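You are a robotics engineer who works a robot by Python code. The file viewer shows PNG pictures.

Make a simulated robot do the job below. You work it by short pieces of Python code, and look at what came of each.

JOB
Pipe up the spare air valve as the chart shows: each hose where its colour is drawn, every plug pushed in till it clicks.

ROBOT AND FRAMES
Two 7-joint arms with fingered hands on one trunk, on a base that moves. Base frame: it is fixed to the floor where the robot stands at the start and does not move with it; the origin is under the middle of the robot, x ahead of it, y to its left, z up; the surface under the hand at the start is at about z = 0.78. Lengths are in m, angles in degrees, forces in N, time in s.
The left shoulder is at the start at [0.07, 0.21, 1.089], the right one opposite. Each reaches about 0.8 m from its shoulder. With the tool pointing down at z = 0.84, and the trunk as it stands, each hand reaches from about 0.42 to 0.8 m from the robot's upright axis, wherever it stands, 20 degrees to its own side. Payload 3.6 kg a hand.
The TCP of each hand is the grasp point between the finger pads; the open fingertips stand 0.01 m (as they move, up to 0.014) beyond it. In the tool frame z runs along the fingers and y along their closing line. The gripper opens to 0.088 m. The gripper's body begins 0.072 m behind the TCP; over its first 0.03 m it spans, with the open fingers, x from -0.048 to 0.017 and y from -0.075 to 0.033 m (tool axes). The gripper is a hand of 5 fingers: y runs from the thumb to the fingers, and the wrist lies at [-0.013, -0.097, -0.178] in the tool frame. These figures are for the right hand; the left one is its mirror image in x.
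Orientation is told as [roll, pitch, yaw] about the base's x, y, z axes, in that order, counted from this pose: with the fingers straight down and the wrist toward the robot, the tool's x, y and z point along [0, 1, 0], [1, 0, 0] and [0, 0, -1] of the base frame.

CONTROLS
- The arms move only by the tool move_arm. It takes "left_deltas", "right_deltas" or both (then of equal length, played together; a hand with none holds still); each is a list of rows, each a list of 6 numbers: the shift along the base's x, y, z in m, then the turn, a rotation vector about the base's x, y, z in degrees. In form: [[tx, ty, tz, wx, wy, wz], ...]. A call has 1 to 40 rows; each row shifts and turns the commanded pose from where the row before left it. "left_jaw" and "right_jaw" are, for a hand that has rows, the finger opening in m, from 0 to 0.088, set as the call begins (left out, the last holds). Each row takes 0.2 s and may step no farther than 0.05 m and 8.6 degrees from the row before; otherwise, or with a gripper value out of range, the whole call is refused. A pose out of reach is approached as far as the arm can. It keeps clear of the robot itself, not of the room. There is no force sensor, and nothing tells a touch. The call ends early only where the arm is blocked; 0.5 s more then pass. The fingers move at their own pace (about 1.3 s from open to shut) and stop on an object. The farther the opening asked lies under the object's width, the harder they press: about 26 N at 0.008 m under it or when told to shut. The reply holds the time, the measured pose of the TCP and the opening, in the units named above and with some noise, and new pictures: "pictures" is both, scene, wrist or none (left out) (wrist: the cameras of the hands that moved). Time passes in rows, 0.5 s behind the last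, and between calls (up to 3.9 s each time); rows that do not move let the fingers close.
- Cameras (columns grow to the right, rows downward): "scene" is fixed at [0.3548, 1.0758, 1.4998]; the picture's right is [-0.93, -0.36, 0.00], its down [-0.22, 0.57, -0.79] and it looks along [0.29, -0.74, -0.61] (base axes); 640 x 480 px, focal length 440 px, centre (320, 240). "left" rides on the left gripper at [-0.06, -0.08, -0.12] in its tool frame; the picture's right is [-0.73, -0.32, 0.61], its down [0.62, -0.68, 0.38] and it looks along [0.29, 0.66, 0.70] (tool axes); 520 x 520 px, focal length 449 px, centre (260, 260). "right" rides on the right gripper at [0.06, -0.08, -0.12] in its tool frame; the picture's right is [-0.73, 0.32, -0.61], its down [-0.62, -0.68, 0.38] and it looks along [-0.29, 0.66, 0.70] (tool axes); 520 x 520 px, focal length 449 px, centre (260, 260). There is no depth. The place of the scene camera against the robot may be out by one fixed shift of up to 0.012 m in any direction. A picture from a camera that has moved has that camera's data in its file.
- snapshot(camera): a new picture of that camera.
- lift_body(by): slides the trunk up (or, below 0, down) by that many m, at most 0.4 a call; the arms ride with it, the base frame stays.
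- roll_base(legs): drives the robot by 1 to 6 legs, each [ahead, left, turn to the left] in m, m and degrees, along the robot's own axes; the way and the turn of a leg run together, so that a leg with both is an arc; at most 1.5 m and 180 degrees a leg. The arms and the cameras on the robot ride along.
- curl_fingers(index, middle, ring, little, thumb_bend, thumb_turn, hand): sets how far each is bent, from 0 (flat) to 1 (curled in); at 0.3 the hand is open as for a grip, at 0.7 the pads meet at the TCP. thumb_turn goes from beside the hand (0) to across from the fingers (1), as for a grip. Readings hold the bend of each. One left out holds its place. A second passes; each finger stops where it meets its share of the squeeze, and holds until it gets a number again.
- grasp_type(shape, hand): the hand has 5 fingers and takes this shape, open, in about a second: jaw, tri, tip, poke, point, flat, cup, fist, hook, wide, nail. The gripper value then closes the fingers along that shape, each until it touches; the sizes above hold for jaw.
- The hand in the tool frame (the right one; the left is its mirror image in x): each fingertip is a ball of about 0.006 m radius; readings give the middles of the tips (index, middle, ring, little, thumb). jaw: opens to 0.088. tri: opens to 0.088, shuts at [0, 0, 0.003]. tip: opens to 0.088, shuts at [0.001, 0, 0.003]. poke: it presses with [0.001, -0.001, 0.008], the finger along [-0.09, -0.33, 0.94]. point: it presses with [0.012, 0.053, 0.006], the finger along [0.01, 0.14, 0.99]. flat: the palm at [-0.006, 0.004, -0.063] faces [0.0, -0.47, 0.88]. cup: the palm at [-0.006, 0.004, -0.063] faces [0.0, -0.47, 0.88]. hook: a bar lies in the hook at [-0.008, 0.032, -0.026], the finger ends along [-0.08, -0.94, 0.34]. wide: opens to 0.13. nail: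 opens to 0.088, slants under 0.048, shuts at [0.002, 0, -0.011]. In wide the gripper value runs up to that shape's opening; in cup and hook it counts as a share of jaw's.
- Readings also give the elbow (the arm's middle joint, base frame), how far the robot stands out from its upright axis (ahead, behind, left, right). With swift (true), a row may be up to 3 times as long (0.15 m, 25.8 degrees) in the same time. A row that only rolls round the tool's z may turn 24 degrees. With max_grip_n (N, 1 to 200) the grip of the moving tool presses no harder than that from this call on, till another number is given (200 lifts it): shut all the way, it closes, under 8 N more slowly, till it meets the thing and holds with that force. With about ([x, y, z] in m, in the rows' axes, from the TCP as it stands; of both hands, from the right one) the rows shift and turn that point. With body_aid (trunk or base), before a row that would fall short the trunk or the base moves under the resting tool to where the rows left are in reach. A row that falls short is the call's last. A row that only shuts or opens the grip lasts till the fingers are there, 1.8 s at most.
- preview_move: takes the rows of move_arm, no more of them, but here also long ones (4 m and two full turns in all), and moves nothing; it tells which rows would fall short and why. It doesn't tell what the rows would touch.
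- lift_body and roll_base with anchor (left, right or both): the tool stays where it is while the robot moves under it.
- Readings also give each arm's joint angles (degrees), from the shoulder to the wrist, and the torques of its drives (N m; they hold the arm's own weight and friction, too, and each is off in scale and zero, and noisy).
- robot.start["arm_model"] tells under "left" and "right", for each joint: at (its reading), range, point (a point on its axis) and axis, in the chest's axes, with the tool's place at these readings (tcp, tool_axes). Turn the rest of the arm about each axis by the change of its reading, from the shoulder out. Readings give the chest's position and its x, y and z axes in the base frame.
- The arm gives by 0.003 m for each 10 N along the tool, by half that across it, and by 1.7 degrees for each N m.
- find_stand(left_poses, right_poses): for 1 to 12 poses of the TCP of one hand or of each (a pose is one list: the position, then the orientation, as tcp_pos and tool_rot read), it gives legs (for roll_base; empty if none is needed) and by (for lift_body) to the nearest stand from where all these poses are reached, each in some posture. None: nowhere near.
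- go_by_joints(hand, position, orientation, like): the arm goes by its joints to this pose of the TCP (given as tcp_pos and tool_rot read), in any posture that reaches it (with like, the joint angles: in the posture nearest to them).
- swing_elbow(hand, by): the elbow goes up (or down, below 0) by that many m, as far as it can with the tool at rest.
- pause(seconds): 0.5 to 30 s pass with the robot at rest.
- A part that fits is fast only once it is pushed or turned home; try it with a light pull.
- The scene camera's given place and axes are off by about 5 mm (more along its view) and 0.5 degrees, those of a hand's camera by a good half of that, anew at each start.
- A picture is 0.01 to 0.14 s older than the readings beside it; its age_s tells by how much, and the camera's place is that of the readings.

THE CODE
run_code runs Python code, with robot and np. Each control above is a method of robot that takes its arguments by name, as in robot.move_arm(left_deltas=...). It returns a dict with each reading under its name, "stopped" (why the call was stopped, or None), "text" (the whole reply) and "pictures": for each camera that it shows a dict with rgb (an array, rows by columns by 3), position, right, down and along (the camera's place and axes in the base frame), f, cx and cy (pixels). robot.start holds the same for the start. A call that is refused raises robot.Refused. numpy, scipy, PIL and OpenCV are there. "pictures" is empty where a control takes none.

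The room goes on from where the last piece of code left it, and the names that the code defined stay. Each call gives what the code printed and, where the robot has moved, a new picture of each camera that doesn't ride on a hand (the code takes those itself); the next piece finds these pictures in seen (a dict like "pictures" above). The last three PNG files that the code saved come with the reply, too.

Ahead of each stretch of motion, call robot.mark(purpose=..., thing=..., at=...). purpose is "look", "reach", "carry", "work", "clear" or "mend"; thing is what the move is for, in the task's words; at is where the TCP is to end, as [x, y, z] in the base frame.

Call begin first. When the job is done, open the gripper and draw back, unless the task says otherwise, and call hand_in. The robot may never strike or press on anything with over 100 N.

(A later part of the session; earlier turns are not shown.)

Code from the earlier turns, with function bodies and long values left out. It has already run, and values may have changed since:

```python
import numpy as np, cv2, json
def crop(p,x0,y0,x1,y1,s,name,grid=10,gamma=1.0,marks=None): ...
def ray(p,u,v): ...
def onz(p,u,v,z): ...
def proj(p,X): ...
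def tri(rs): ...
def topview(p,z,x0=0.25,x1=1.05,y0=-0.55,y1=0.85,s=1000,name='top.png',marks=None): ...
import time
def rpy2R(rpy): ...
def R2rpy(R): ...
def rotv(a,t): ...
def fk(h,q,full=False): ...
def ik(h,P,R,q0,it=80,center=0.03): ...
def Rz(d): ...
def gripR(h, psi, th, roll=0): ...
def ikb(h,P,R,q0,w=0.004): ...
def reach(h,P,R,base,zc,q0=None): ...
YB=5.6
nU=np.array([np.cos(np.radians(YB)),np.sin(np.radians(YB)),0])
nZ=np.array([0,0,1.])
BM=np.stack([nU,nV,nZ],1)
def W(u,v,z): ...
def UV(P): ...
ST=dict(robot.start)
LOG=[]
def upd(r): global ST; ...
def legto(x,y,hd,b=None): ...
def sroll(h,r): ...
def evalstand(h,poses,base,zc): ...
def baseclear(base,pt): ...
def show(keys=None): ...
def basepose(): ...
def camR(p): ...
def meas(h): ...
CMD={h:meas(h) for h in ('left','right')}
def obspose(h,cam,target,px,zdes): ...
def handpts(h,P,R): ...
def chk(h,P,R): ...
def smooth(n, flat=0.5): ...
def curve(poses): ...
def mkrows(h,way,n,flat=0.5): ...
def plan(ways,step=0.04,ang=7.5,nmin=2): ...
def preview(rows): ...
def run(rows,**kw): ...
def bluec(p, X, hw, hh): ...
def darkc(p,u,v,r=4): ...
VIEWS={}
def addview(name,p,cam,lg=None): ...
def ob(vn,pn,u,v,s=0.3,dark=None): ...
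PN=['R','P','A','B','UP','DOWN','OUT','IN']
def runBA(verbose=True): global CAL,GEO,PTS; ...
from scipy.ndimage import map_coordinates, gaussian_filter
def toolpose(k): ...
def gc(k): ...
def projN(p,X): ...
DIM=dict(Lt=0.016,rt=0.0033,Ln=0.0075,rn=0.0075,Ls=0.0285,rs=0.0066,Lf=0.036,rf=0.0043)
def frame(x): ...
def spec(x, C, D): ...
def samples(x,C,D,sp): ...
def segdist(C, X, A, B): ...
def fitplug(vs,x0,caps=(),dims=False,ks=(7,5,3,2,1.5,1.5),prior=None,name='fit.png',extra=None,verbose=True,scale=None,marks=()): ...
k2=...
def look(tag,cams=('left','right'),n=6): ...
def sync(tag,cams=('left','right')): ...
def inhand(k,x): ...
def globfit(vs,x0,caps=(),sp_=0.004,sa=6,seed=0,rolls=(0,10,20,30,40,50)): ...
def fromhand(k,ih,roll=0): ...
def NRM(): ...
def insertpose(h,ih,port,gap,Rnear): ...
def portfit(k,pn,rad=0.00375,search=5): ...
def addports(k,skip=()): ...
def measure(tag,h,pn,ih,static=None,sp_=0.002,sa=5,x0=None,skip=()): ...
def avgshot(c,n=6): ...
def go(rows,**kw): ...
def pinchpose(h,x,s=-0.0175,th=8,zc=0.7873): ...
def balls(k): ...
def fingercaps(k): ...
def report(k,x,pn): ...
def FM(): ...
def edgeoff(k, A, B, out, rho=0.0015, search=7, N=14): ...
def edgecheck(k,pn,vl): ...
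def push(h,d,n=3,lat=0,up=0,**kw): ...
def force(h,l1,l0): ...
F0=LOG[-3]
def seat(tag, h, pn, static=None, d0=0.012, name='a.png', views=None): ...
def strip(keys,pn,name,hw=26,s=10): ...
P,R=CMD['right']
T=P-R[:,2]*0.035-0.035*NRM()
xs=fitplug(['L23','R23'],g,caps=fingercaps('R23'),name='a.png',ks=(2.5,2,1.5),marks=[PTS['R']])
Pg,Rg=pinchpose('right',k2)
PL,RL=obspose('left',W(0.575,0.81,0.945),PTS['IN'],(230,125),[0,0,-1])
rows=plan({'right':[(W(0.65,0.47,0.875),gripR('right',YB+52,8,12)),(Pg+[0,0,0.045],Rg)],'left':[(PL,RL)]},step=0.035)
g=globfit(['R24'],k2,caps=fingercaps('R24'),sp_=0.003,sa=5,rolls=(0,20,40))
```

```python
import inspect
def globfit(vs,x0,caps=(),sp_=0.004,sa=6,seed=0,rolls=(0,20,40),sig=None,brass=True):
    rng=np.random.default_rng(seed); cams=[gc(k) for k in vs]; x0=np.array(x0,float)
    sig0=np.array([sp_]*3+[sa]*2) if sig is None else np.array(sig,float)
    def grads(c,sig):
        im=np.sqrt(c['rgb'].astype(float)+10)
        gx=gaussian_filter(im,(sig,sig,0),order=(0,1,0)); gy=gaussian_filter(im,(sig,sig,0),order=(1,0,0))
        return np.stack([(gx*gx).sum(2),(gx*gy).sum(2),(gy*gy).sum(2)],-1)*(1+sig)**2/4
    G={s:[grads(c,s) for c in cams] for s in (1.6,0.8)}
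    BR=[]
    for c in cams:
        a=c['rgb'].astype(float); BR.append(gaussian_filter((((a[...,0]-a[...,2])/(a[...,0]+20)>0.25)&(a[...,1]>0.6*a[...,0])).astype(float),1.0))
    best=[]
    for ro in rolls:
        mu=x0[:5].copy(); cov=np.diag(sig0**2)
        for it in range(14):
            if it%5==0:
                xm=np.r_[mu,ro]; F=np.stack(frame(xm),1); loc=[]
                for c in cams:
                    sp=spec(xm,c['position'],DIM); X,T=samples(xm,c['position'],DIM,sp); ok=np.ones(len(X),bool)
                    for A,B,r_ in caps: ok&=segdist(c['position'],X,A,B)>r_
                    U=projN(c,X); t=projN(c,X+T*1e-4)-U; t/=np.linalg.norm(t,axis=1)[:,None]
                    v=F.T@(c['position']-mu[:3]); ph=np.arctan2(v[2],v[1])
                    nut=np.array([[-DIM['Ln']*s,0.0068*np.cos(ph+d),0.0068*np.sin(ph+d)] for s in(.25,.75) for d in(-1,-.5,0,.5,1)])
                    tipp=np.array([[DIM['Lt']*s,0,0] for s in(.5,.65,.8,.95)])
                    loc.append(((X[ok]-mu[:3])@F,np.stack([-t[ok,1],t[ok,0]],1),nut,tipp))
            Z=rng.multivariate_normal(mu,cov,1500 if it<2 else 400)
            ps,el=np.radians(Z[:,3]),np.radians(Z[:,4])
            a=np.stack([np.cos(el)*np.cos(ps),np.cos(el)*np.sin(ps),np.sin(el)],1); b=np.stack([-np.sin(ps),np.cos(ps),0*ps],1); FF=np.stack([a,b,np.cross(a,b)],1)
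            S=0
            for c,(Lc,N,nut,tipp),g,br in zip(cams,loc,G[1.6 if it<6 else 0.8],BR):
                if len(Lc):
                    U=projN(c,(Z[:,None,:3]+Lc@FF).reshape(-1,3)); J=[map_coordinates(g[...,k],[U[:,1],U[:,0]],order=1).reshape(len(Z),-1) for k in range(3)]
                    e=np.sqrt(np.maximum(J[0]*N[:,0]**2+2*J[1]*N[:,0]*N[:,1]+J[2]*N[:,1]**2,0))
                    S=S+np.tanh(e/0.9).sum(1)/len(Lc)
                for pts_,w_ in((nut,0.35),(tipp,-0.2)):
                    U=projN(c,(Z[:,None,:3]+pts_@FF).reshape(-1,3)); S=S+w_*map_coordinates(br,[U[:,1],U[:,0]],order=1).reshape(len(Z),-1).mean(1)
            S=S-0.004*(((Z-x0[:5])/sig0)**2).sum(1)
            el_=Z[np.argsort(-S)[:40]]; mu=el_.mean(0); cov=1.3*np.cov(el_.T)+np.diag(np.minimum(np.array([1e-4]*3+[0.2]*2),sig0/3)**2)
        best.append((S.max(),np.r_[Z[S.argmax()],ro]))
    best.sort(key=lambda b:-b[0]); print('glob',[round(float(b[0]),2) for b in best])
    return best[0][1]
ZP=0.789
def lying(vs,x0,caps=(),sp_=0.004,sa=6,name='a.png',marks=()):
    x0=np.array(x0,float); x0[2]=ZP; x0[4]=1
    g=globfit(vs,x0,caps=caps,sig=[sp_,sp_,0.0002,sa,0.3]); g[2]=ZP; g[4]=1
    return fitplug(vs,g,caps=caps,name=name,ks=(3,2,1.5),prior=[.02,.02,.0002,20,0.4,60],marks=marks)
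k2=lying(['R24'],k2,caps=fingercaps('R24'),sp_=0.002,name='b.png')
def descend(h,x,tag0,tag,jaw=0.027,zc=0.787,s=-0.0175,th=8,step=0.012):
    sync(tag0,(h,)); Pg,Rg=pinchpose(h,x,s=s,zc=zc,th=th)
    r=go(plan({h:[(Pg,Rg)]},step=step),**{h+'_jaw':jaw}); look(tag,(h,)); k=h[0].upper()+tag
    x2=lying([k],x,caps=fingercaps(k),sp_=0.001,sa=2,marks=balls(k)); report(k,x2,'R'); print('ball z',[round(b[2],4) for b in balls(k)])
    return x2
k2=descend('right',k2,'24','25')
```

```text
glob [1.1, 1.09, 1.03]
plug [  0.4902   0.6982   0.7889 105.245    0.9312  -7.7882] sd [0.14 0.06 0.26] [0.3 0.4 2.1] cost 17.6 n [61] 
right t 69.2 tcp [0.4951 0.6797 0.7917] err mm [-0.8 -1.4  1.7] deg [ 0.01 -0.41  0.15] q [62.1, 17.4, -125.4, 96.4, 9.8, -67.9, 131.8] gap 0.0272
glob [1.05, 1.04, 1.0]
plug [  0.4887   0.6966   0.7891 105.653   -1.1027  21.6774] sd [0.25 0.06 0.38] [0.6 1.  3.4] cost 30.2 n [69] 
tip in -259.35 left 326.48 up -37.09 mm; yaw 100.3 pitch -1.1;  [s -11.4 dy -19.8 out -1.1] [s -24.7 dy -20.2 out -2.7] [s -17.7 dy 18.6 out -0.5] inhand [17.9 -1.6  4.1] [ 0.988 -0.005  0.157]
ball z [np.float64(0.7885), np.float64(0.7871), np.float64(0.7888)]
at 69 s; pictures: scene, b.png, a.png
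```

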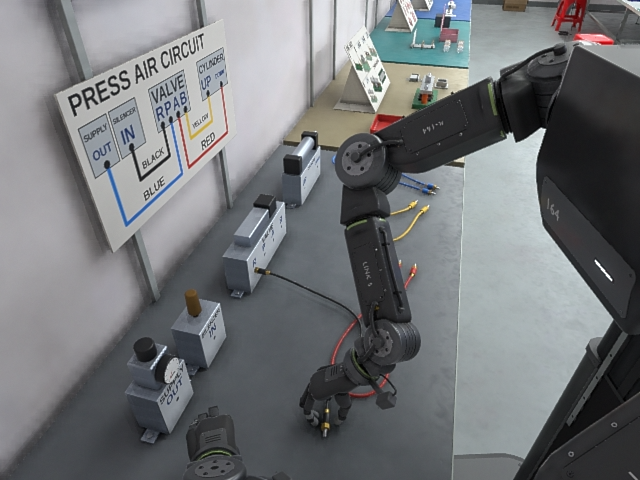

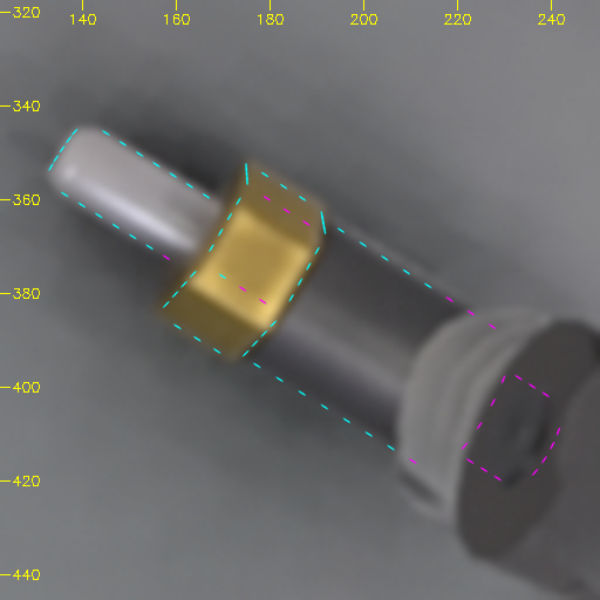

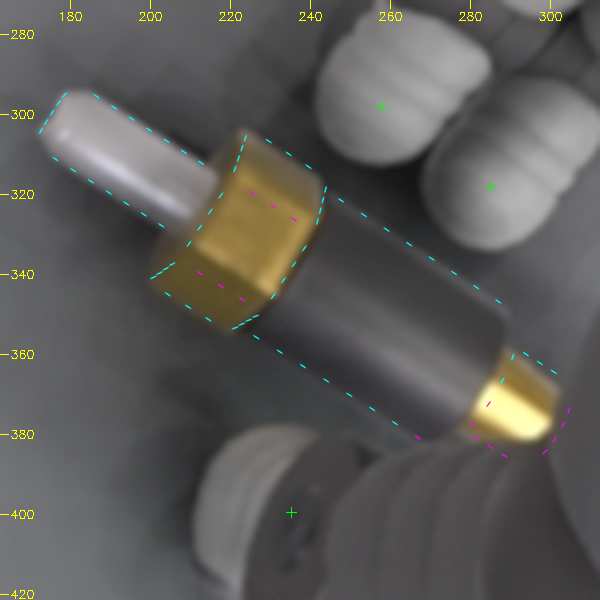

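```python
IHN={'right':(np.array([0.0168,-0.0018,0.0058]),np.array([0.988,-0.01,0.15])),'left':(np.array([-0.0168,-0.0018,0.0058]),np.array([-0.988,-0.01,0.15]))}
r=run({'right':[[0]*6]},right_jaw=0.0,max_grip_n=18); show(['right_fingertips'])
assert 0.007<ST['right_finger_gap']<0.015
IH=IHN['right']
Pi,Ri=insertpose('right',IH,'IN',0.025,gripR('right',YB,8,45)); print(chk('right',Pi,Ri),chk('right',Pi+0.046*nU,Ri))
robot.mark(purpose='carry',thing='black hose plug to silencer port IN',at=list(map(float,Pi)))
P,R=CMD['right']
r=go(plan({'right':[(P+[0.004,0,0.025],R),(W(0.635,0.595,0.84),gripR('right',YB+58,8,16)),(W(0.715,0.548,0.834),gripR('right',YB+12,8,39)),(Pi,Ri)]},step=0.03)); show(['right_fingertips'])
xk,IH=measure('26','right','IN',IH,static='L24',skip=('R',))
crop(VIEWS['R26']['p'],0,0,520,520,1,'b.png',grid=40,gamma=0.8)
```

```text
right t 70.7 tcp [0.4949 0.6797 0.7913] err mm [-1.  -1.4  1.3] deg [ 0.01 -0.41  0.15] q [62.0, 17.4, -125.3, 96.4, 9.7, -67.8, 131.8] gap 0.012
right_fingertips [[0.0054, 0.0109, 0.0026], [-0.008, 0.0107, 0.003], [-0.0208, -0.0057, -0.0487], [-0.0297, -0.0067, -0.0544], [0.0006, -0.0101, 0.0015]]
(array([ 43.,  30., -63.,  68.,  53., -65., 147.]), np.float64(0.0), 16, array([0.52, 0.29, 1.11])) (array([ 49.,  24., -63.,  50.,  58., -63., 136.]), np.float64(0.0), 18, array([0.54, 0.33, 1.12]))
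right t 77.4 tcp [0.6972 0.6074 0.8262] err mm [-0.8 -2.4 -0.9] deg [-0.4  -0.06  0.36] q [56.7, 33.8, -88.4, 69.1, 66.6, -55.0, 154.7] gap 0.0111
right_fingertips [[0.0069, 0.0099, 0.0028], [-0.0067, 0.0106, 0.0031], [-0.0215, -0.004, -0.0544], [-0.0304, -0.0036, -0.0589], [0.0007, -0.0108, 0.002]]
R26 IN [104.08 262.5 ] off [ 2.94 -0.57] res 0.053 con 0.41
L26 IN [232.75 124.54] off [0.   0.37] res 0.065 con 0.85
glob [2.09, 2.09, 2.01]
plug [ 0.7152  0.6136  0.824   7.7021 -1.5343 24.9982] sd [0.06 0.04 0.12] [0.2 0.3 0.9] cost 44.0 n [59, 63] 
tip in -24.94 left -0.58 up -2.38 mm; yaw 2.4 pitch -1.5;  [s -11.6 dy -11.0 out 1.1] [s -24.9 dy -11.5 out -1.8] [s -17.5 dy 9.8 out 0.7] inhand [17.8 -1.3  6.1] [ 0.981 -0.016  0.194]
at 77 s; pictures: scene, a.png, b.png
```

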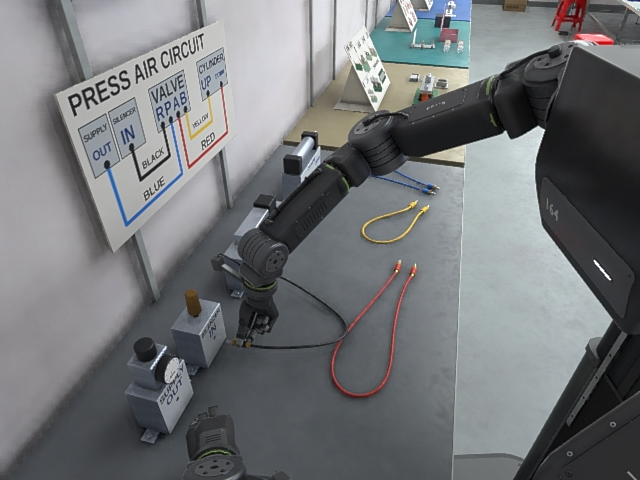

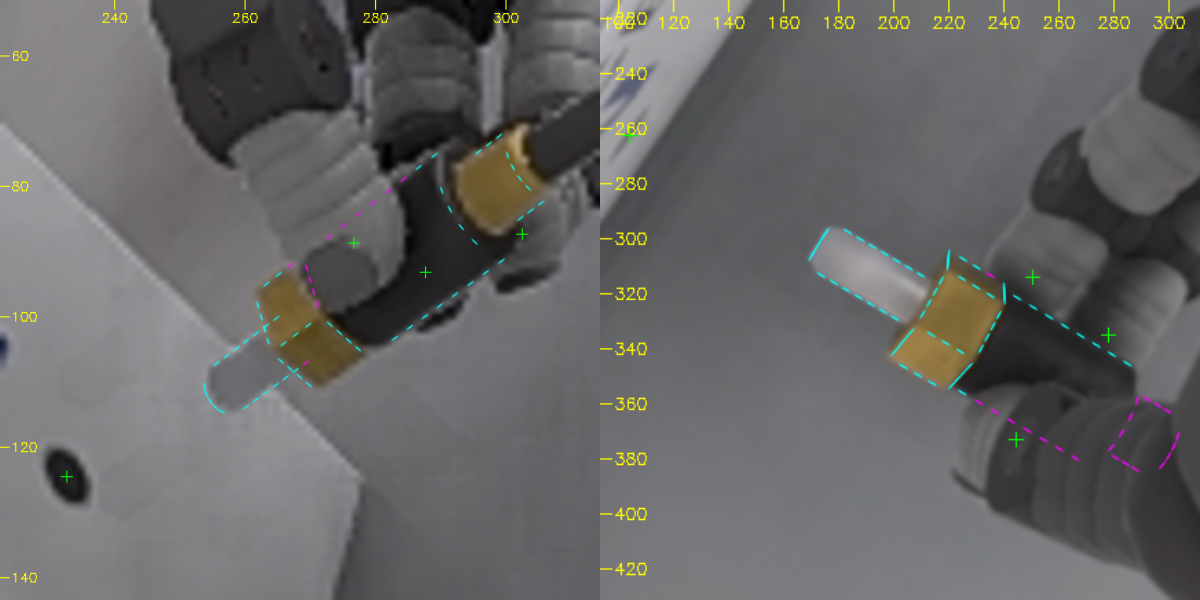

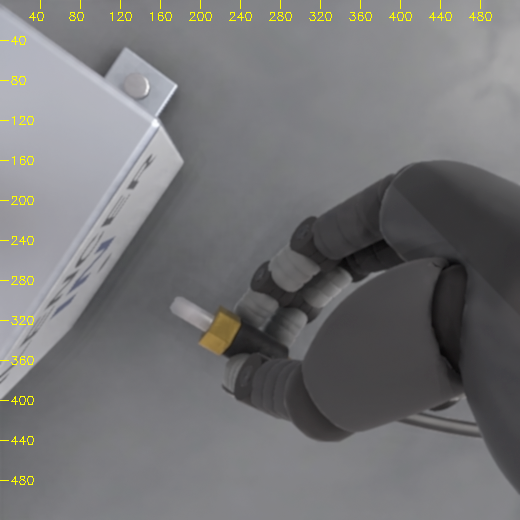

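```python
crop(VIEWS['R26']['p'],70,225,140,295,8,'c.png',grid=10,marks=[projN(gc('R26'),PTS['IN'])[0]])
sync('26',('right',))
Pi,Ri=insertpose('right',IH,'IN',0.0025,CMD['right'][1])
robot.mark(purpose='work',thing='push black hose plug into silencer port IN',at=list(map(float,Pi+0.0165*NRM())))
r=go(plan({'right':[(Pi,Ri)]},step=0.009,nmin=4)); F0=LOG[-1]
xk,IH=measure('27','right','IN',IH,static='L24',sp_=0.0012,sa=3,skip=PN)
print({k:(FM().T@(PTS[k]-PTS['IN'])*1e3).round(1) for k in('si_lt','si_rt')})
def edgecheck(k,pn,vl):
    O=PTS[pn]; F=FM()
    r_,nn=edgeoff(k,O+F@[0,0.03,0.055],O+F@[0,-0.03,0.055],[-F[:,0],nZ]); print(k,' front',r_[:,0].round(2) if len(r_) else None)
    r_,nn=edgeoff(k,O+F@[0.003,vl,0.055],O+F@[0.03,vl,0.055],[np.sign(vl)*F[:,1],nZ]); print(k,' side',r_[:,0].round(2) if len(r_) else None)
edgecheck('R26','IN',-0.04);edgecheck('R27','IN',-0.04)
crop(VIEWS['R27']['p'],0,0,520,520,1,'b.png',grid=40,gamma=0.8)
```

```text
right t 78.8 tcp [0.7187 0.613  0.8286] err mm [-0.4  0.4  1.5] deg [ 0.22  0.07 -0.17] q [57.1, 31.3, -87.2, 63.7, 66.6, -54.4, 154.3] gap 0.0111
glob [2.01, 2.0, 1.93]
plug [ 0.7374  0.6175  0.8258  5.4198 -0.2783 25.1398] sd [0.06 0.05 0.1 ] [0.2 0.3 1. ] cost 35.6 n [59, 63] 
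tip in -2.53 left 0.76 up -0.22 mm; yaw 0.1 pitch -0.3;  [s -11.4 dy -10.6 out 1.8] [s -24.7 dy -11.1 out -1.1] [s -17.3 dy 10.2 out 1.4] inhand [17.5 -0.9  6.9] [ 0.98  -0.016  0.2  ]
{'si_lt': array([ 0. , 41. , 55.2]), 'si_rt': array([ -0. , -41.5,  55.2])}
R26  front [ 1.21  0.88  0.74  0.51  0.51  0.23  0.37  0.32 -0.83 -0.78]
R26  side [0.52 0.57 0.56 0.61 0.56 0.6  0.64 0.5  0.55 0.54 0.5  0.49 0.58 1.24]
R27  front [-0.11 -0.11 -0.11 -0.16 -0.11 -0.11 -0.16 -0.16 -0.16 -0.26 -0.16 -0.16 -0.21 -0.16]
R27  side [1.43 1.42 1.42 1.41 1.41 1.4  1.4  1.39 1.39 1.38 1.38 1.37 1.37 1.36]
at 79 s; pictures: scene, c.png, a.png, b.png
```

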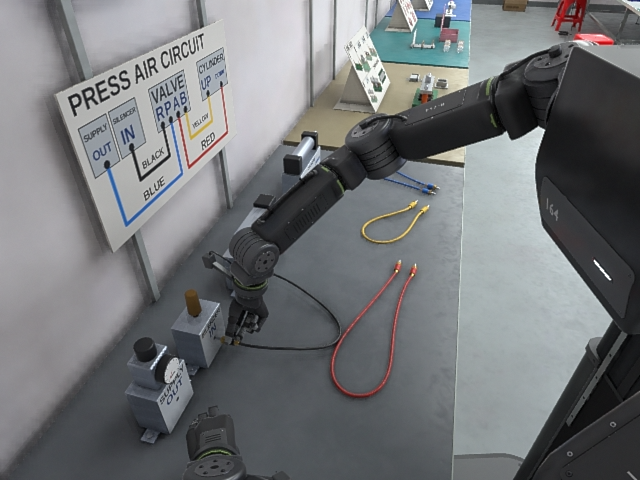

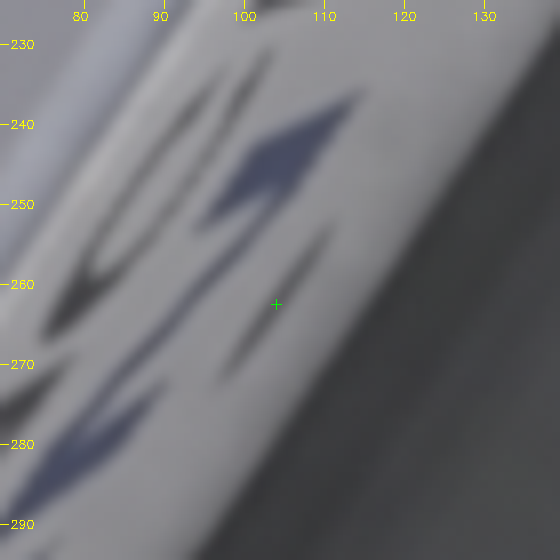

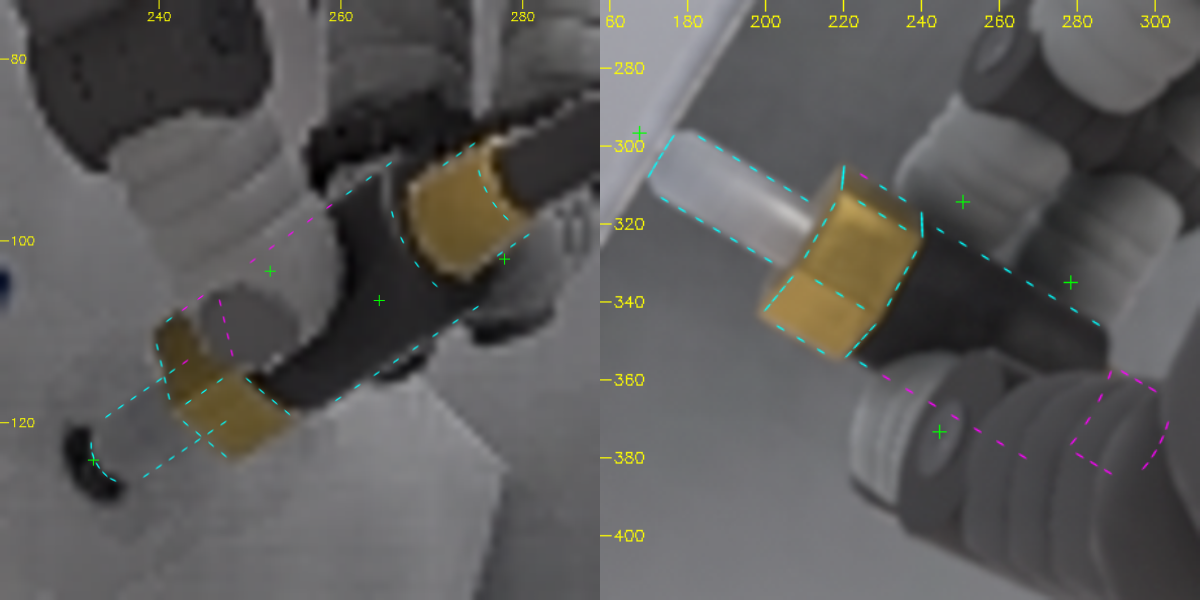

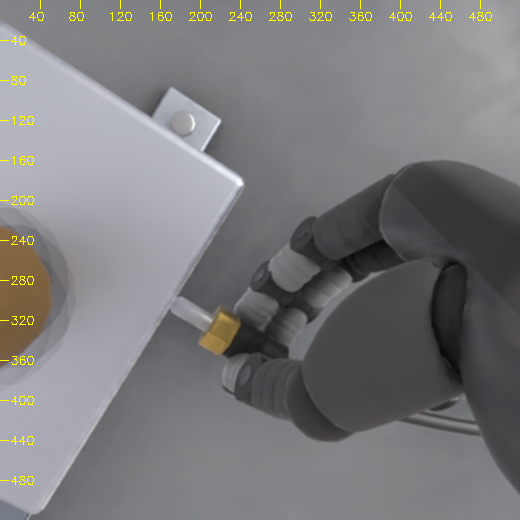

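```python
def shiftview(k,du=0,dv=0,dz=0):
    VIEWS[k]['P']=VIEWS[k]['P']+FM()@np.array([du,dv,dz])
shiftview('R27',dv=0.00085)
edgecheck('R27','IN',-0.04)
xk=fitplug(['L27','R27'],xk,caps=fingercaps('R27'),name='a.png',ks=(3,2,1.5),marks=[PTS['IN']]); IH=report('R27',xk,'IN')
```

```text
R27  front [-0.11 -0.11 -0.11 -0.11 -0.11 -0.16 -0.16 -0.16 -0.16 -0.16 -0.16 -0.16 -0.21 -1.03]
R27  side [1.07 1.07 1.11 1.16 0.6  0.65 0.65 1.09 0.64 0.59 1.13 1.12 1.12 1.12]
plug [ 0.7373  0.6183  0.8261  5.4842 -0.5537 25.258 ] sd [0.07 0.05 0.1 ] [0.2 0.3 1. ] cost 43.9 n [60, 63] 
tip in -2.53 left 1.56 up -0.03 mm; yaw 0.1 pitch -0.6;  [s -11.4 dy -10.7 out 1.6] [s -24.6 dy -11.3 out -1.4] [s -17.3 dy 10.0 out 1.2] inhand [17.6 -1.   6.7] [ 0.979 -0.013  0.204]
at 79 s; pictures: a.png
```

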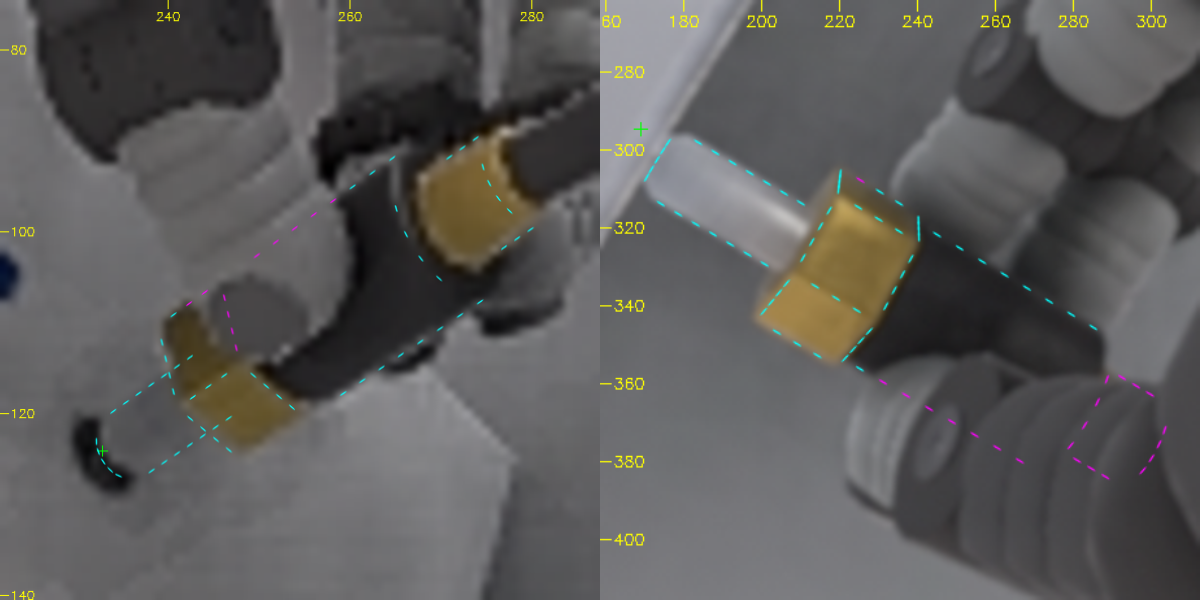

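```python
def prow(d,n,lat=0,up=0):
    v=FM()@np.array([d,lat,up]); return [list(map(float,np.r_[v*t,0,0,0])) for t in np.diff(np.r_[0,smooth(n)])]
r=run({'right':prow(0.0012,2,lat=-0.0013)+prow(0.008,3)}); print('force',force('right',LOG[-1],F0).round(1))
xk,IH=measure('28','right','IN',IH,static='L24',sp_=0.0012,sa=3,skip=PN)
```

```text
right t 80.4 tcp [0.7287 0.6133 0.8287] err mm [0.4 1.2 1.6] deg [ 0.01  0.2  -0.13] q [57.3, 30.0, -86.5, 60.4, 68.0, -54.4, 151.4] gap 0.0122
force [ 5.2  0.5 -0.1]
glob [1.76, 1.68, 1.67]
plug [ 0.7447  0.6176  0.8259  6.6965 -1.6076 23.456 ] sd [0.06 0.09 0.1 ] [0.3 0.3 1.1] cost 30.3 n [60, 45] 
tip in 4.82 left 0.44 up -0.43 mm; yaw 1.4 pitch -1.6;  [s -10.0 dy -9.8 out 2.0] [s -24.1 dy -9.5 out -0.6] [s -16.6 dy 10.6 out 1.7] inhand [15.6 -0.6  7.3] [ 0.973 -0.017  0.229]
at 80 s; pictures: scene, a.png
```

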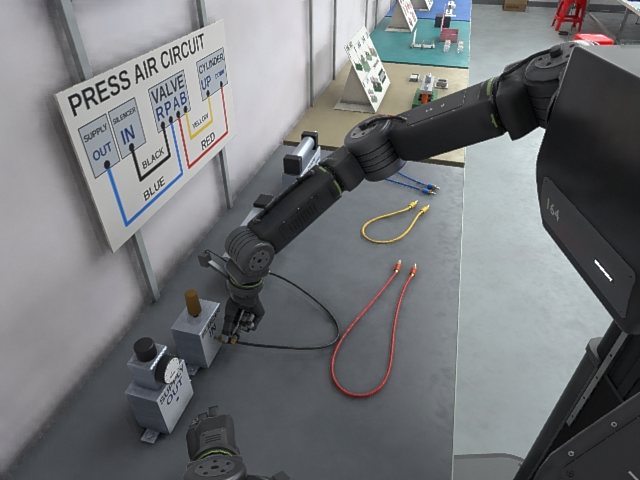

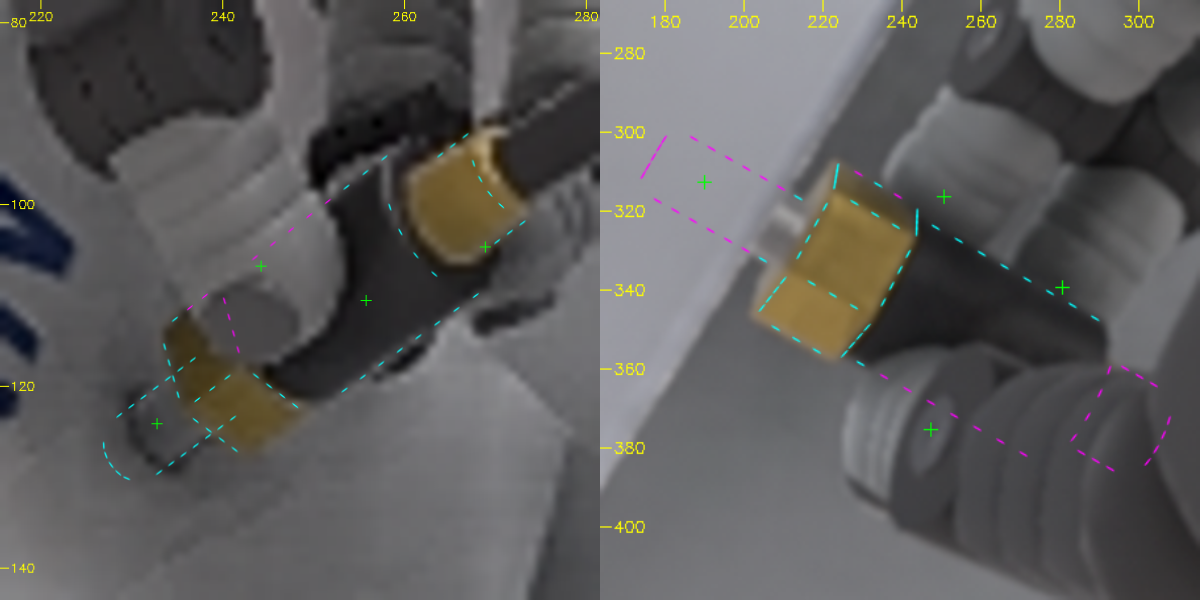

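```python
r=run({'right':prow(0.0158,6,lat=0.002)}); print('force',force('right',LOG[-1],F0).round(1)); show(['right_fingertips'])
xs,_=seat('29','right','IN',static='L24',d0=0.014,name='b.png')
strip(['L27','L28','L29'],'IN','a.png')
```

```text
right t 82.1 tcp [0.739  0.6147 0.8282] err mm [-4.9 -0.9  1.1] deg [-0.1   0.41 -0.12] q [57.6, 27.2, -85.4, 54.3, 70.1, -54.7, 147.1] gap 0.0115
force [18.1  6.3 -0.6]
right_fingertips [[0.0065, 0.0094, 0.0031], [-0.0072, 0.0112, 0.0016], [-0.0215, -0.004, -0.0544], [-0.0304, -0.0036, -0.0589], [-0.0024, -0.0103, 0.0017]]
glob [0.83, 0.81, 0.81]
plug [ 0.7562  0.6187  0.8246  8.0533  1.2188 22.3931] sd [0.34 0.26 0.25] [0.6 0.5 3.1] cost 14.6 n [53] 
tip in 16.36 left 0.79 up -1.08 mm; yaw 2.7 pitch 1.2;  [s -11.4 dy -8.6 out 1.4] [s -25.2 dy -9.4 out 0.1] [s -19.0 dy 11.7 out 1.3] inhand [16.7  0.   6.9] [ 0.976 -0.072  0.207]
at 82 s; pictures: scene, b.png, a.png
```

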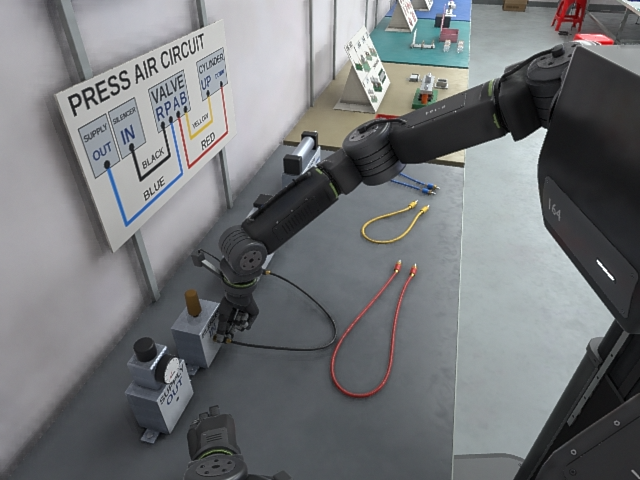

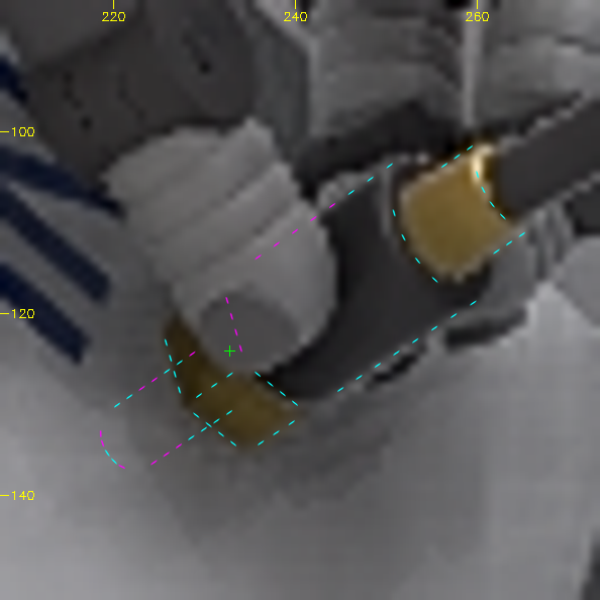

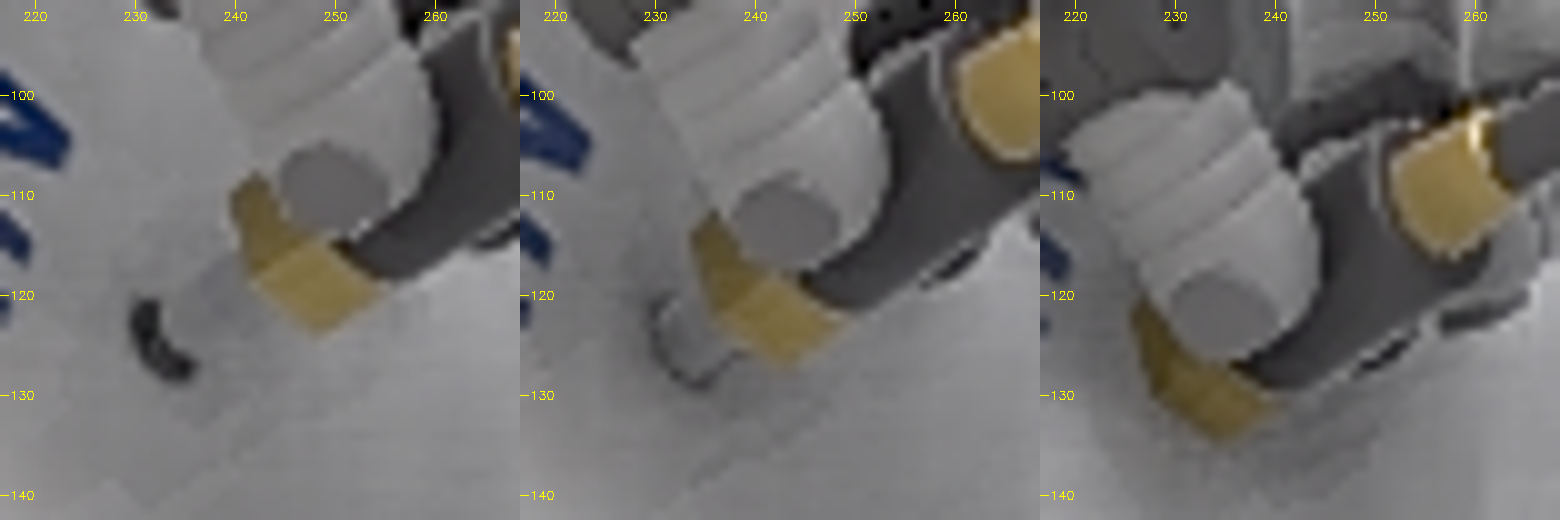

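```python
r=run({'right':prow(-0.0118,4,lat=-0.003)}); print('force',force('right',LOG[-1],F0).round(1))
xs,_=seat('30','right','IN',static='L24',d0=0.014,name=None)
strip(['L29','L30'],'IN','a.png')
```

```text
right t 83.3 tcp [0.7355 0.6146 0.8286] err mm [3.1 3.1 1.5] deg [ 0.12  0.07 -0.17] q [57.3, 29.4, -85.7, 58.8, 68.1, -54.5, 150.2] gap 0.0109
force [-4.4 -1.3  1.3]
glob [0.85, 0.85, 0.84]
plug [ 0.7535  0.6182  0.8262  9.1598  0.0958 26.8549] sd [0.38 0.28 0.22] [0.7 0.4 3.4] cost 13.4 n [53] 
tip in 13.57 left 0.83 up 0.29 mm; yaw 3.8 pitch 0.1;  [s -11.8 dy -9.9 out 0.9] [s -26.1 dy -10.0 out -0.8] [s -17.2 dy 10.4 out 1.1] inhand [17.6 -0.5  7.1] [ 0.969 -0.067  0.24 ]
at 83 s; pictures: scene, a.png
```

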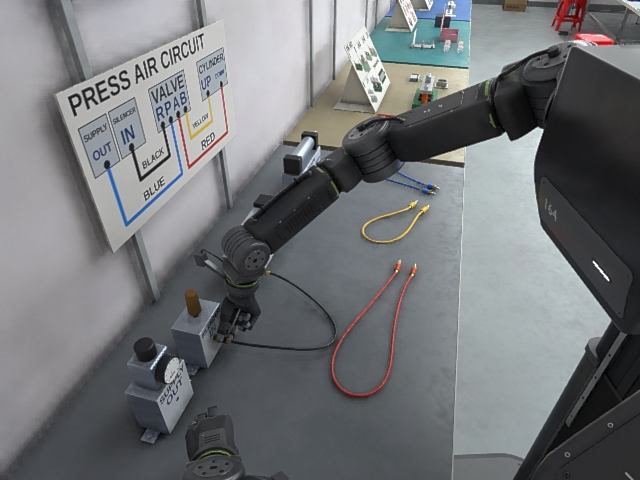

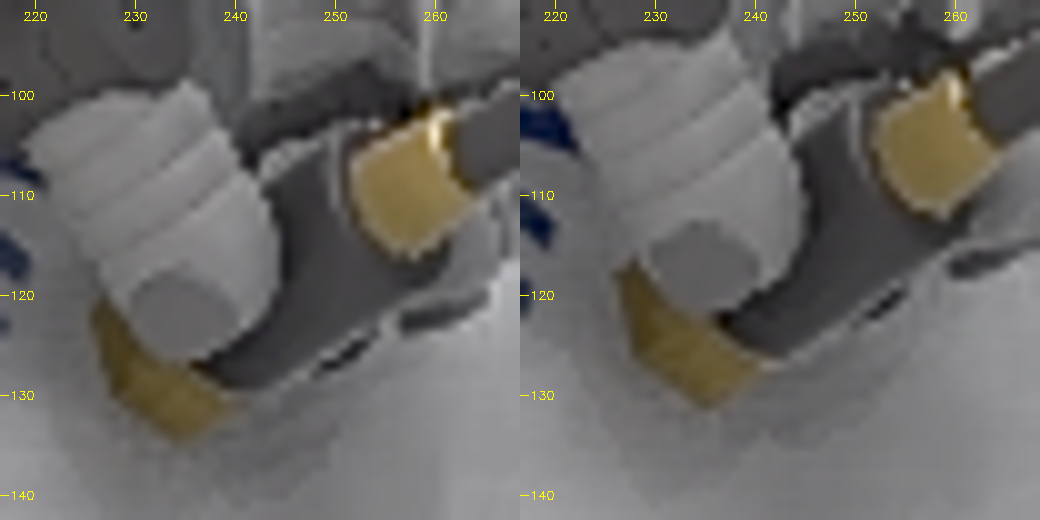

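```python
def release(h,tag,pn,static,jaw=0.03,back=0.035,up=0.035,skip=()):
    o='left' if h=='right' else 'right'; kh,ko=h[0].upper()+tag,o[0].upper()+tag
    P,R=CMD[h]; T=P-R[:,2]*up-back*NRM()
    rows=plan({h:[(P-R[:,2]*0.016-0.006*NRM(),R),(T,R)]},step=0.018); rows[h]=[[0]*6,[0]*6]+rows[h]
    r=run(rows,**{h+'_jaw':jaw})
    look(tag); VIEWS[ko]['P'],VIEWS[ko]['R']=toolpose(static)
    addports(kh,skip=skip);addports(ko,skip=skip); runBA(False)
    g=globfit([ko,kh],np.r_[PTS[pn],GEO[1],0,0],caps=fingercaps(kh),sp_=0.001,sa=3)
    xs=fitplug([ko,kh],g,caps=fingercaps(kh),name='a.png',ks=(2.5,2,1.5),marks=[PTS[pn]]); report(kh,xs,pn)
P,R=CMD['right']
robot.mark(purpose='clear',thing='black hose plug in silencer port IN',at=list(map(float,P-R[:,2]*0.035-0.035*NRM())))
release('right','31','IN','L24',skip=('R','IN'))
S=avgshot('scene',8); addview('S1',S,'scene'); c=gc('S1'); topview(c,ZP,name='b.png')
for nm,tip,fer in [('Y1',(417,200),(409.5,206.5)),('Y2',(428.3,205),(421,211.3)),('R1',(400,260),(396,271)),('R2',(415,263.7),(412,274.3)),('B1',(434.5,193),(420.5,189.3)),('B2',(438.5,187.5),(425,184))]:
    a,b=onz(c,*tip,ZP),onz(c,*fer,ZP); print(nm,a,b,UV((a+b)/2),np.degrees(np.arctan2(*(a-b)[[1,0]])).round(1),np.linalg.norm(a-b).round(3))
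print(UV(onz(c,464.5,168,0.7825)),UV(onz(c,280,145,0.7825)))
```

```text
right t 86.1 tcp [0.6929 0.5848 0.8531] err mm [-0.1  1.1  1.5] deg [ 0.02  0.06 -0.27] q [57.4, 40.8, -87.8, 80.0, 63.0, -57.1, 161.8] gap 0.031
glob [1.95, 1.94, 1.93]
plug [ 0.7544  0.6186  0.8259  5.9312 -0.7087 27.1613] sd [0.05 0.12 0.15] [0.3 0.5 1.7] cost 45.3 n [55, 75] 
tip in 14.52 left 0.39 up -0.26 mm; yaw 0.6 pitch -0.7;  [s -57.8 dy -20.6 out 35.8] [s -71.7 dy -19.8 out 32.5] [s -64.6 dy 21.6 out 35.3] inhand [55.3 -1.5 50.9] [ 0.977 -0.019  0.213]
Y1 [ 0.4847 -0.0883  0.789 ] [ 0.4985 -0.0443  0.789 ] [ 0.4828 -0.114   0.789 ] -107.5 0.046
Y2 [ 0.4477 -0.0724  0.789 ] [ 0.4618 -0.0306  0.789 ] [ 0.4476 -0.0956  0.789 ] -108.6 0.044
R1 [0.4702 0.2102 0.789 ] [0.47   0.2551 0.789 ] [0.4905 0.1857 0.789 ] -89.8 0.045
R2 [0.432  0.2111 0.789 ] [0.431  0.2532 0.789 ] [0.4521 0.1889 0.789 ] -88.7 0.042
B1 [ 0.4416 -0.1484  0.789 ] [ 0.4865 -0.1554  0.789 ] [ 0.447  -0.1965  0.789 ] 171.2 0.045
B2 [ 0.4352 -0.1867  0.789 ] [ 0.4792 -0.1936  0.789 ] [ 0.4364 -0.2339  0.789 ] 171.1 0.045
[ 0.3357 -0.3975  0.7825] [ 1.0094 -0.4044  0.7825]
at 86 s; pictures: scene, a.png, b.png
```

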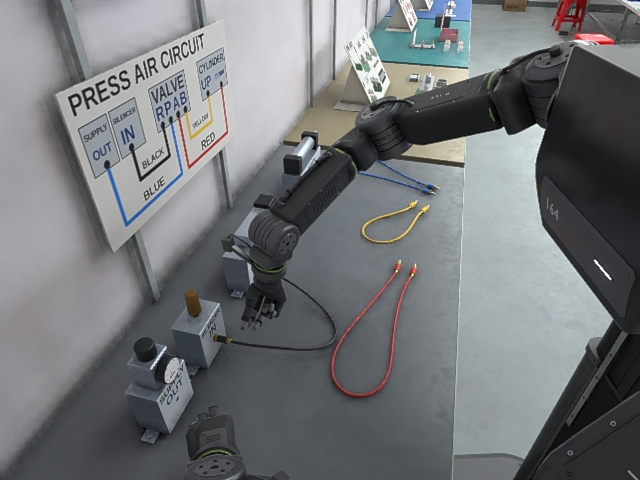

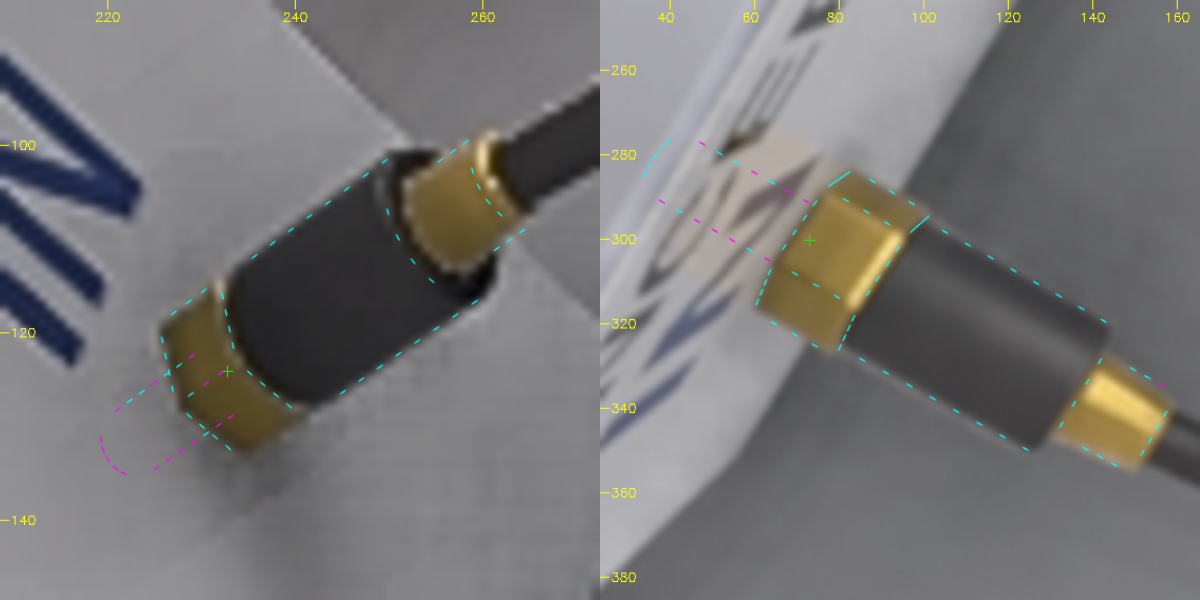

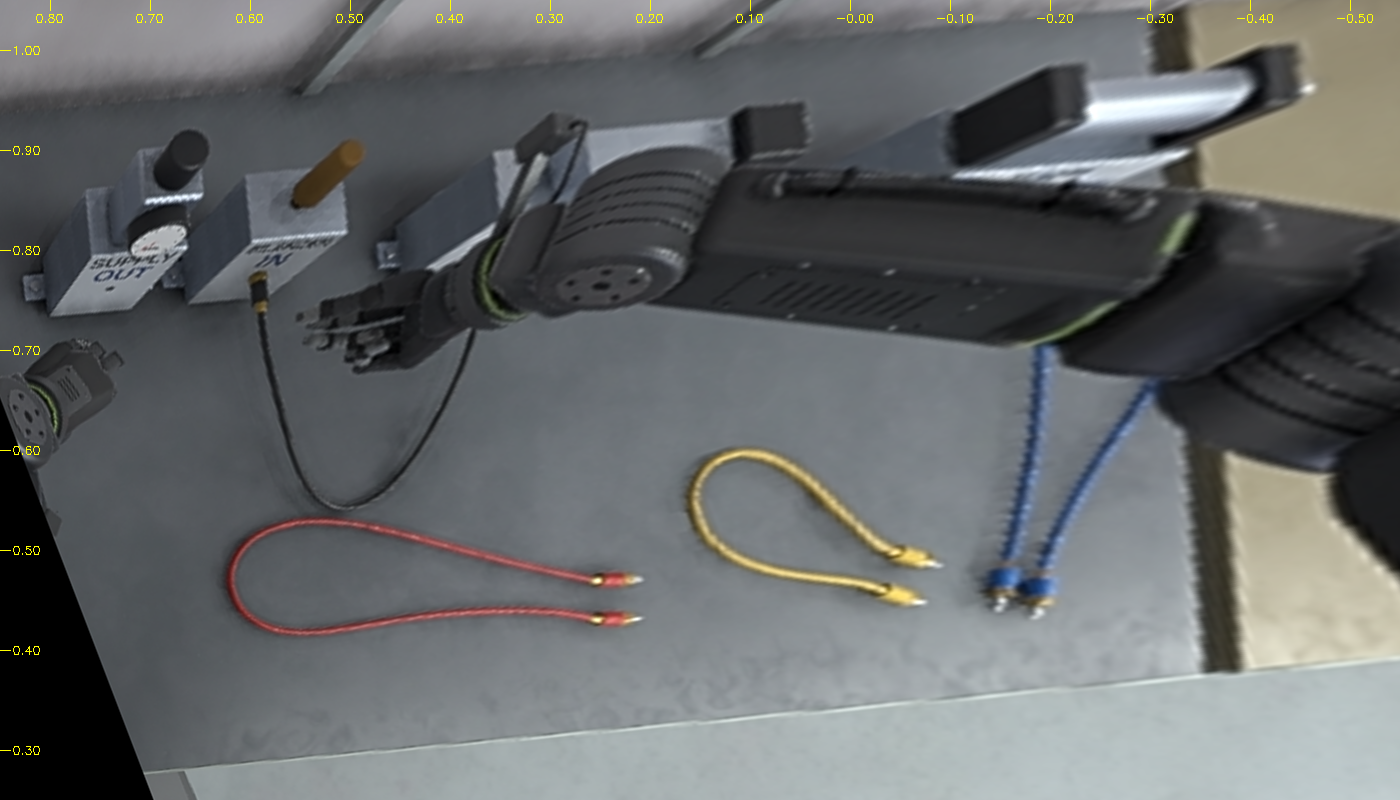

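```python
def posesL():
    out=[((0.483,-0.108,0.79),gripR('left',-113,8)),((0.448,-0.09,0.79),gripR('left',-114,8)),((0.4905,0.19,0.79),gripR('left',-95,8)),((0.452,0.19,0.79),gripR('left',-94,8))]
    for pn,ro in(('B',-30),('A',-30),('UP',-45),('DOWN',-55)):
        for d in(0.06,0.012): out.append((UV(PTS[pn])-[d,0,0],gripR('left',0,8,ro)))
    return out
def obsR(pn,du=0.225,dv=0.255,z=0.945):
    p=UV(PTS[pn]); return obspose('right',W(p[0]-du,p[1]-dv,z),PTS[pn],(290,125),[0,0,-1])
t0=time.time()
for vb in (-0.06,-0.14):
  for hd in (-10,-25):
    for ub in (0.09,0.14):
      for zc in (1.27,1.33):
        m=evalstand('left',posesL(),(ub,vb,hd),zc)
        m2=evalstand('right',[(UV(P),BM.T@R) for P,R in (obsR('A'),obsR('UP'),obsR('DOWN'))],(ub,vb,hd),zc)
        print((vb,hd,ub,zc),np.round(m).astype(int),np.round(m2).astype(int),round(baseclear((ub,vb,hd),(0.397,-0.338)),3))
print(time.time()-t0)
```

```text
(-0.06, -10, 0.09, 1.27) [22 21 32 27 19 -1 21 -1 20 -1 -1 -1] [-1 37 -1] 0.1
(-0.06, -10, 0.09, 1.33) [32 30 45 40 -1 -1 -1 -1 -1 -1 -1 -1] [-1 -1 -1] 0.1
(-0.06, -10, 0.14, 1.27) [17 17 26 22 21 20 23 21 16 18 19 -1] [22 33 32] 0.06
(-0.06, -10, 0.14, 1.33) [27 25 39 35 22 12 24 -1 23 -1 -1 -1] [13 44 -1] 0.06
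(-0.06, -25, 0.09, 1.27) [20 19 29 25 23 23 25 24 17 18 26 -1] [-1 -1 -1] 0.129
(-0.06, -25, 0.09, 1.33) [28 26 36 30 27 -1 30 -1 24 -1 -1 -1] [-1 -1 -1] 0.129
(-0.06, -25, 0.14, 1.27) [14 14 24 22 22 22 26 25 16 17 16 25] [-1 26 -1] 0.083
(-0.06, -25, 0.14, 1.33) [24 21 28 26 25 28 29 30 22 24 24 -1] [-1 -1 -1] 0.083
(-0.14, -10, 0.09, 1.27) [30 27 39 34 23 -1 23 -1 20 -1 -1 -1] [-1 36 24] 0.07
(-0.14, -10, 0.09, 1.33) [38 38 52 46 -1 -1 -1 -1 -1 -1 -1 -1] [-1 -1 -1] 0.07
(-0.14, -10, 0.14, 1.27) [25 22 33 30 23 22 25 23 16 20 20 -1] [ 5 46 44] 0.021
(-0.14, -10, 0.14, 1.33) [33 33 45 36 26 -1 29 -1 25 -1 27 -1] [-1 41 35] 0.021
(-0.14, -25, 0.09, 1.27) [25 21  9  8 26 24 28 -1 20 19 20 21] [-1 -1 -1] 0.095
(-0.14, -25, 0.09, 1.33) [35 34 15  7 31 -1 26 -1 28 -1 30 -1] [-1 -1 -1] 0.095
(-0.14, -25, 0.14, 1.27) [20 17  7  7 27 26 30 28 22 20 18 19] [-1 22 -1] 0.05
(-0.14, -25, 0.14, 1.33) [29 28 11  8 31 31 35 28 26 27 25 30] [-1 -1 -1] 0.05
16.244407653808594
at 86 s; pictures: none, as the robot has not moved
```

```python
B2=(0.15,-0.09,-17); Z2=1.25
print(np.round(evalstand('left',posesL(),B2,Z2)),np.round(evalstand('right',[(UV(P),BM.T@R) for P,R in (obsR('A'),obsR('B'),obsR('UP'),obsR('DOWN'))],B2,Z2)),baseclear(B2,(0.397,-0.338)))
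def mkplug(tip,fer,c):
    a,b=onz(c,*tip,ZP),onz(c,*fer,ZP); d=(a-b)/np.linalg.norm(a-b); return np.r_[(a+b)/2+d*0.009,np.degrees(np.arctan2(d[1],d[0])),1,0]
c=gc('S1'); PL_={nm:mkplug(tip,fer,c) for nm,tip,fer in [('Y1',(417,200),(409.5,206.5)),('Y2',(428.3,205),(421,211.3)),('R1',(400,260),(396,271)),('R2',(415,263.7),(412,274.3)),('B1',(434.5,193),(420.5,189.3)),('B2',(438.5,187.5),(425,184))]}
def carryframe(P,R,bfrom,bto):
    # the pose that becomes (P,R) when the base goes from bfrom to bto
    Q=Rz(bfrom[2]-bto[2]); return Q@(np.array(P)-[bto[0],bto[1],0])+[bfrom[0],bfrom[1],0],Q@R
bt=np.r_[W(B2[0],B2[1],0)[:2],B2[2]+YB]; bn=basepose()
Pg,Rg=pinchpose('left',PL_['Y1'])
Pl,Rl=carryframe(Pg+[0,0,0.14],Rg,bn,bt); print(UV(Pl),chk('left',Pl,Rl))
Po,Ro=obsR('UP'); Pr,Rr=carryframe(W(0.56,-0.36,0.96),Ro,bn,bt); print(UV(Pr),R2rpy(Rr),chk('right',Pr,Rr))
sync('31')
Pm=(CMD['right'][0]+Pr)/2+[-0.01,0,0.025]
rows=plan({'left':[(Pl,Rl)],'right':[(Pm,gripR('right',YB+85,5,10)),(Pr,Rr)]},step=0.04,ang=8.3); print(len(rows['left'])); preview(rows)
```

```text
[14. 16. 22. 20. 21. 20. 23. 22. 17. 17. 12. 20.] [ 9. 20. 28. 36.] 0.043752955065589724
[0.4485 0.7085 0.9303] (array([ 49.,  48., -99., 137.,   4., -78.,  96.]), np.float64(0.0), 3, array([0.26, 1.  , 1.15]))
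[0.6531 0.5415 0.96  ] [ -2.0307 -11.6811  98.8828] (array([  78.,   55., -109.,  101.,  123.,  -24.,  -62.]), np.float64(0.0), 38, array([0.55, 0.18, 1.25]))
32
every row is in reach
left fingertips at the last pose, as now bent (base frame): [[0.426, 0.758, 0.928], [0.423, 0.772, 0.925], [0.419, 0.785, 0.926], [0.412, 0.799, 0.94], [0.33, 0.733, 0.928]]
right fingertips at the last pose, as now bent (base frame): [[0.588, 0.62, 0.96], [0.603, 0.623, 0.961], [0.619, 0.589, 1.004], [0.629, 0.589, 1.01], [0.601, 0.58, 0.953]]
at 86 s; pictures: scene
```

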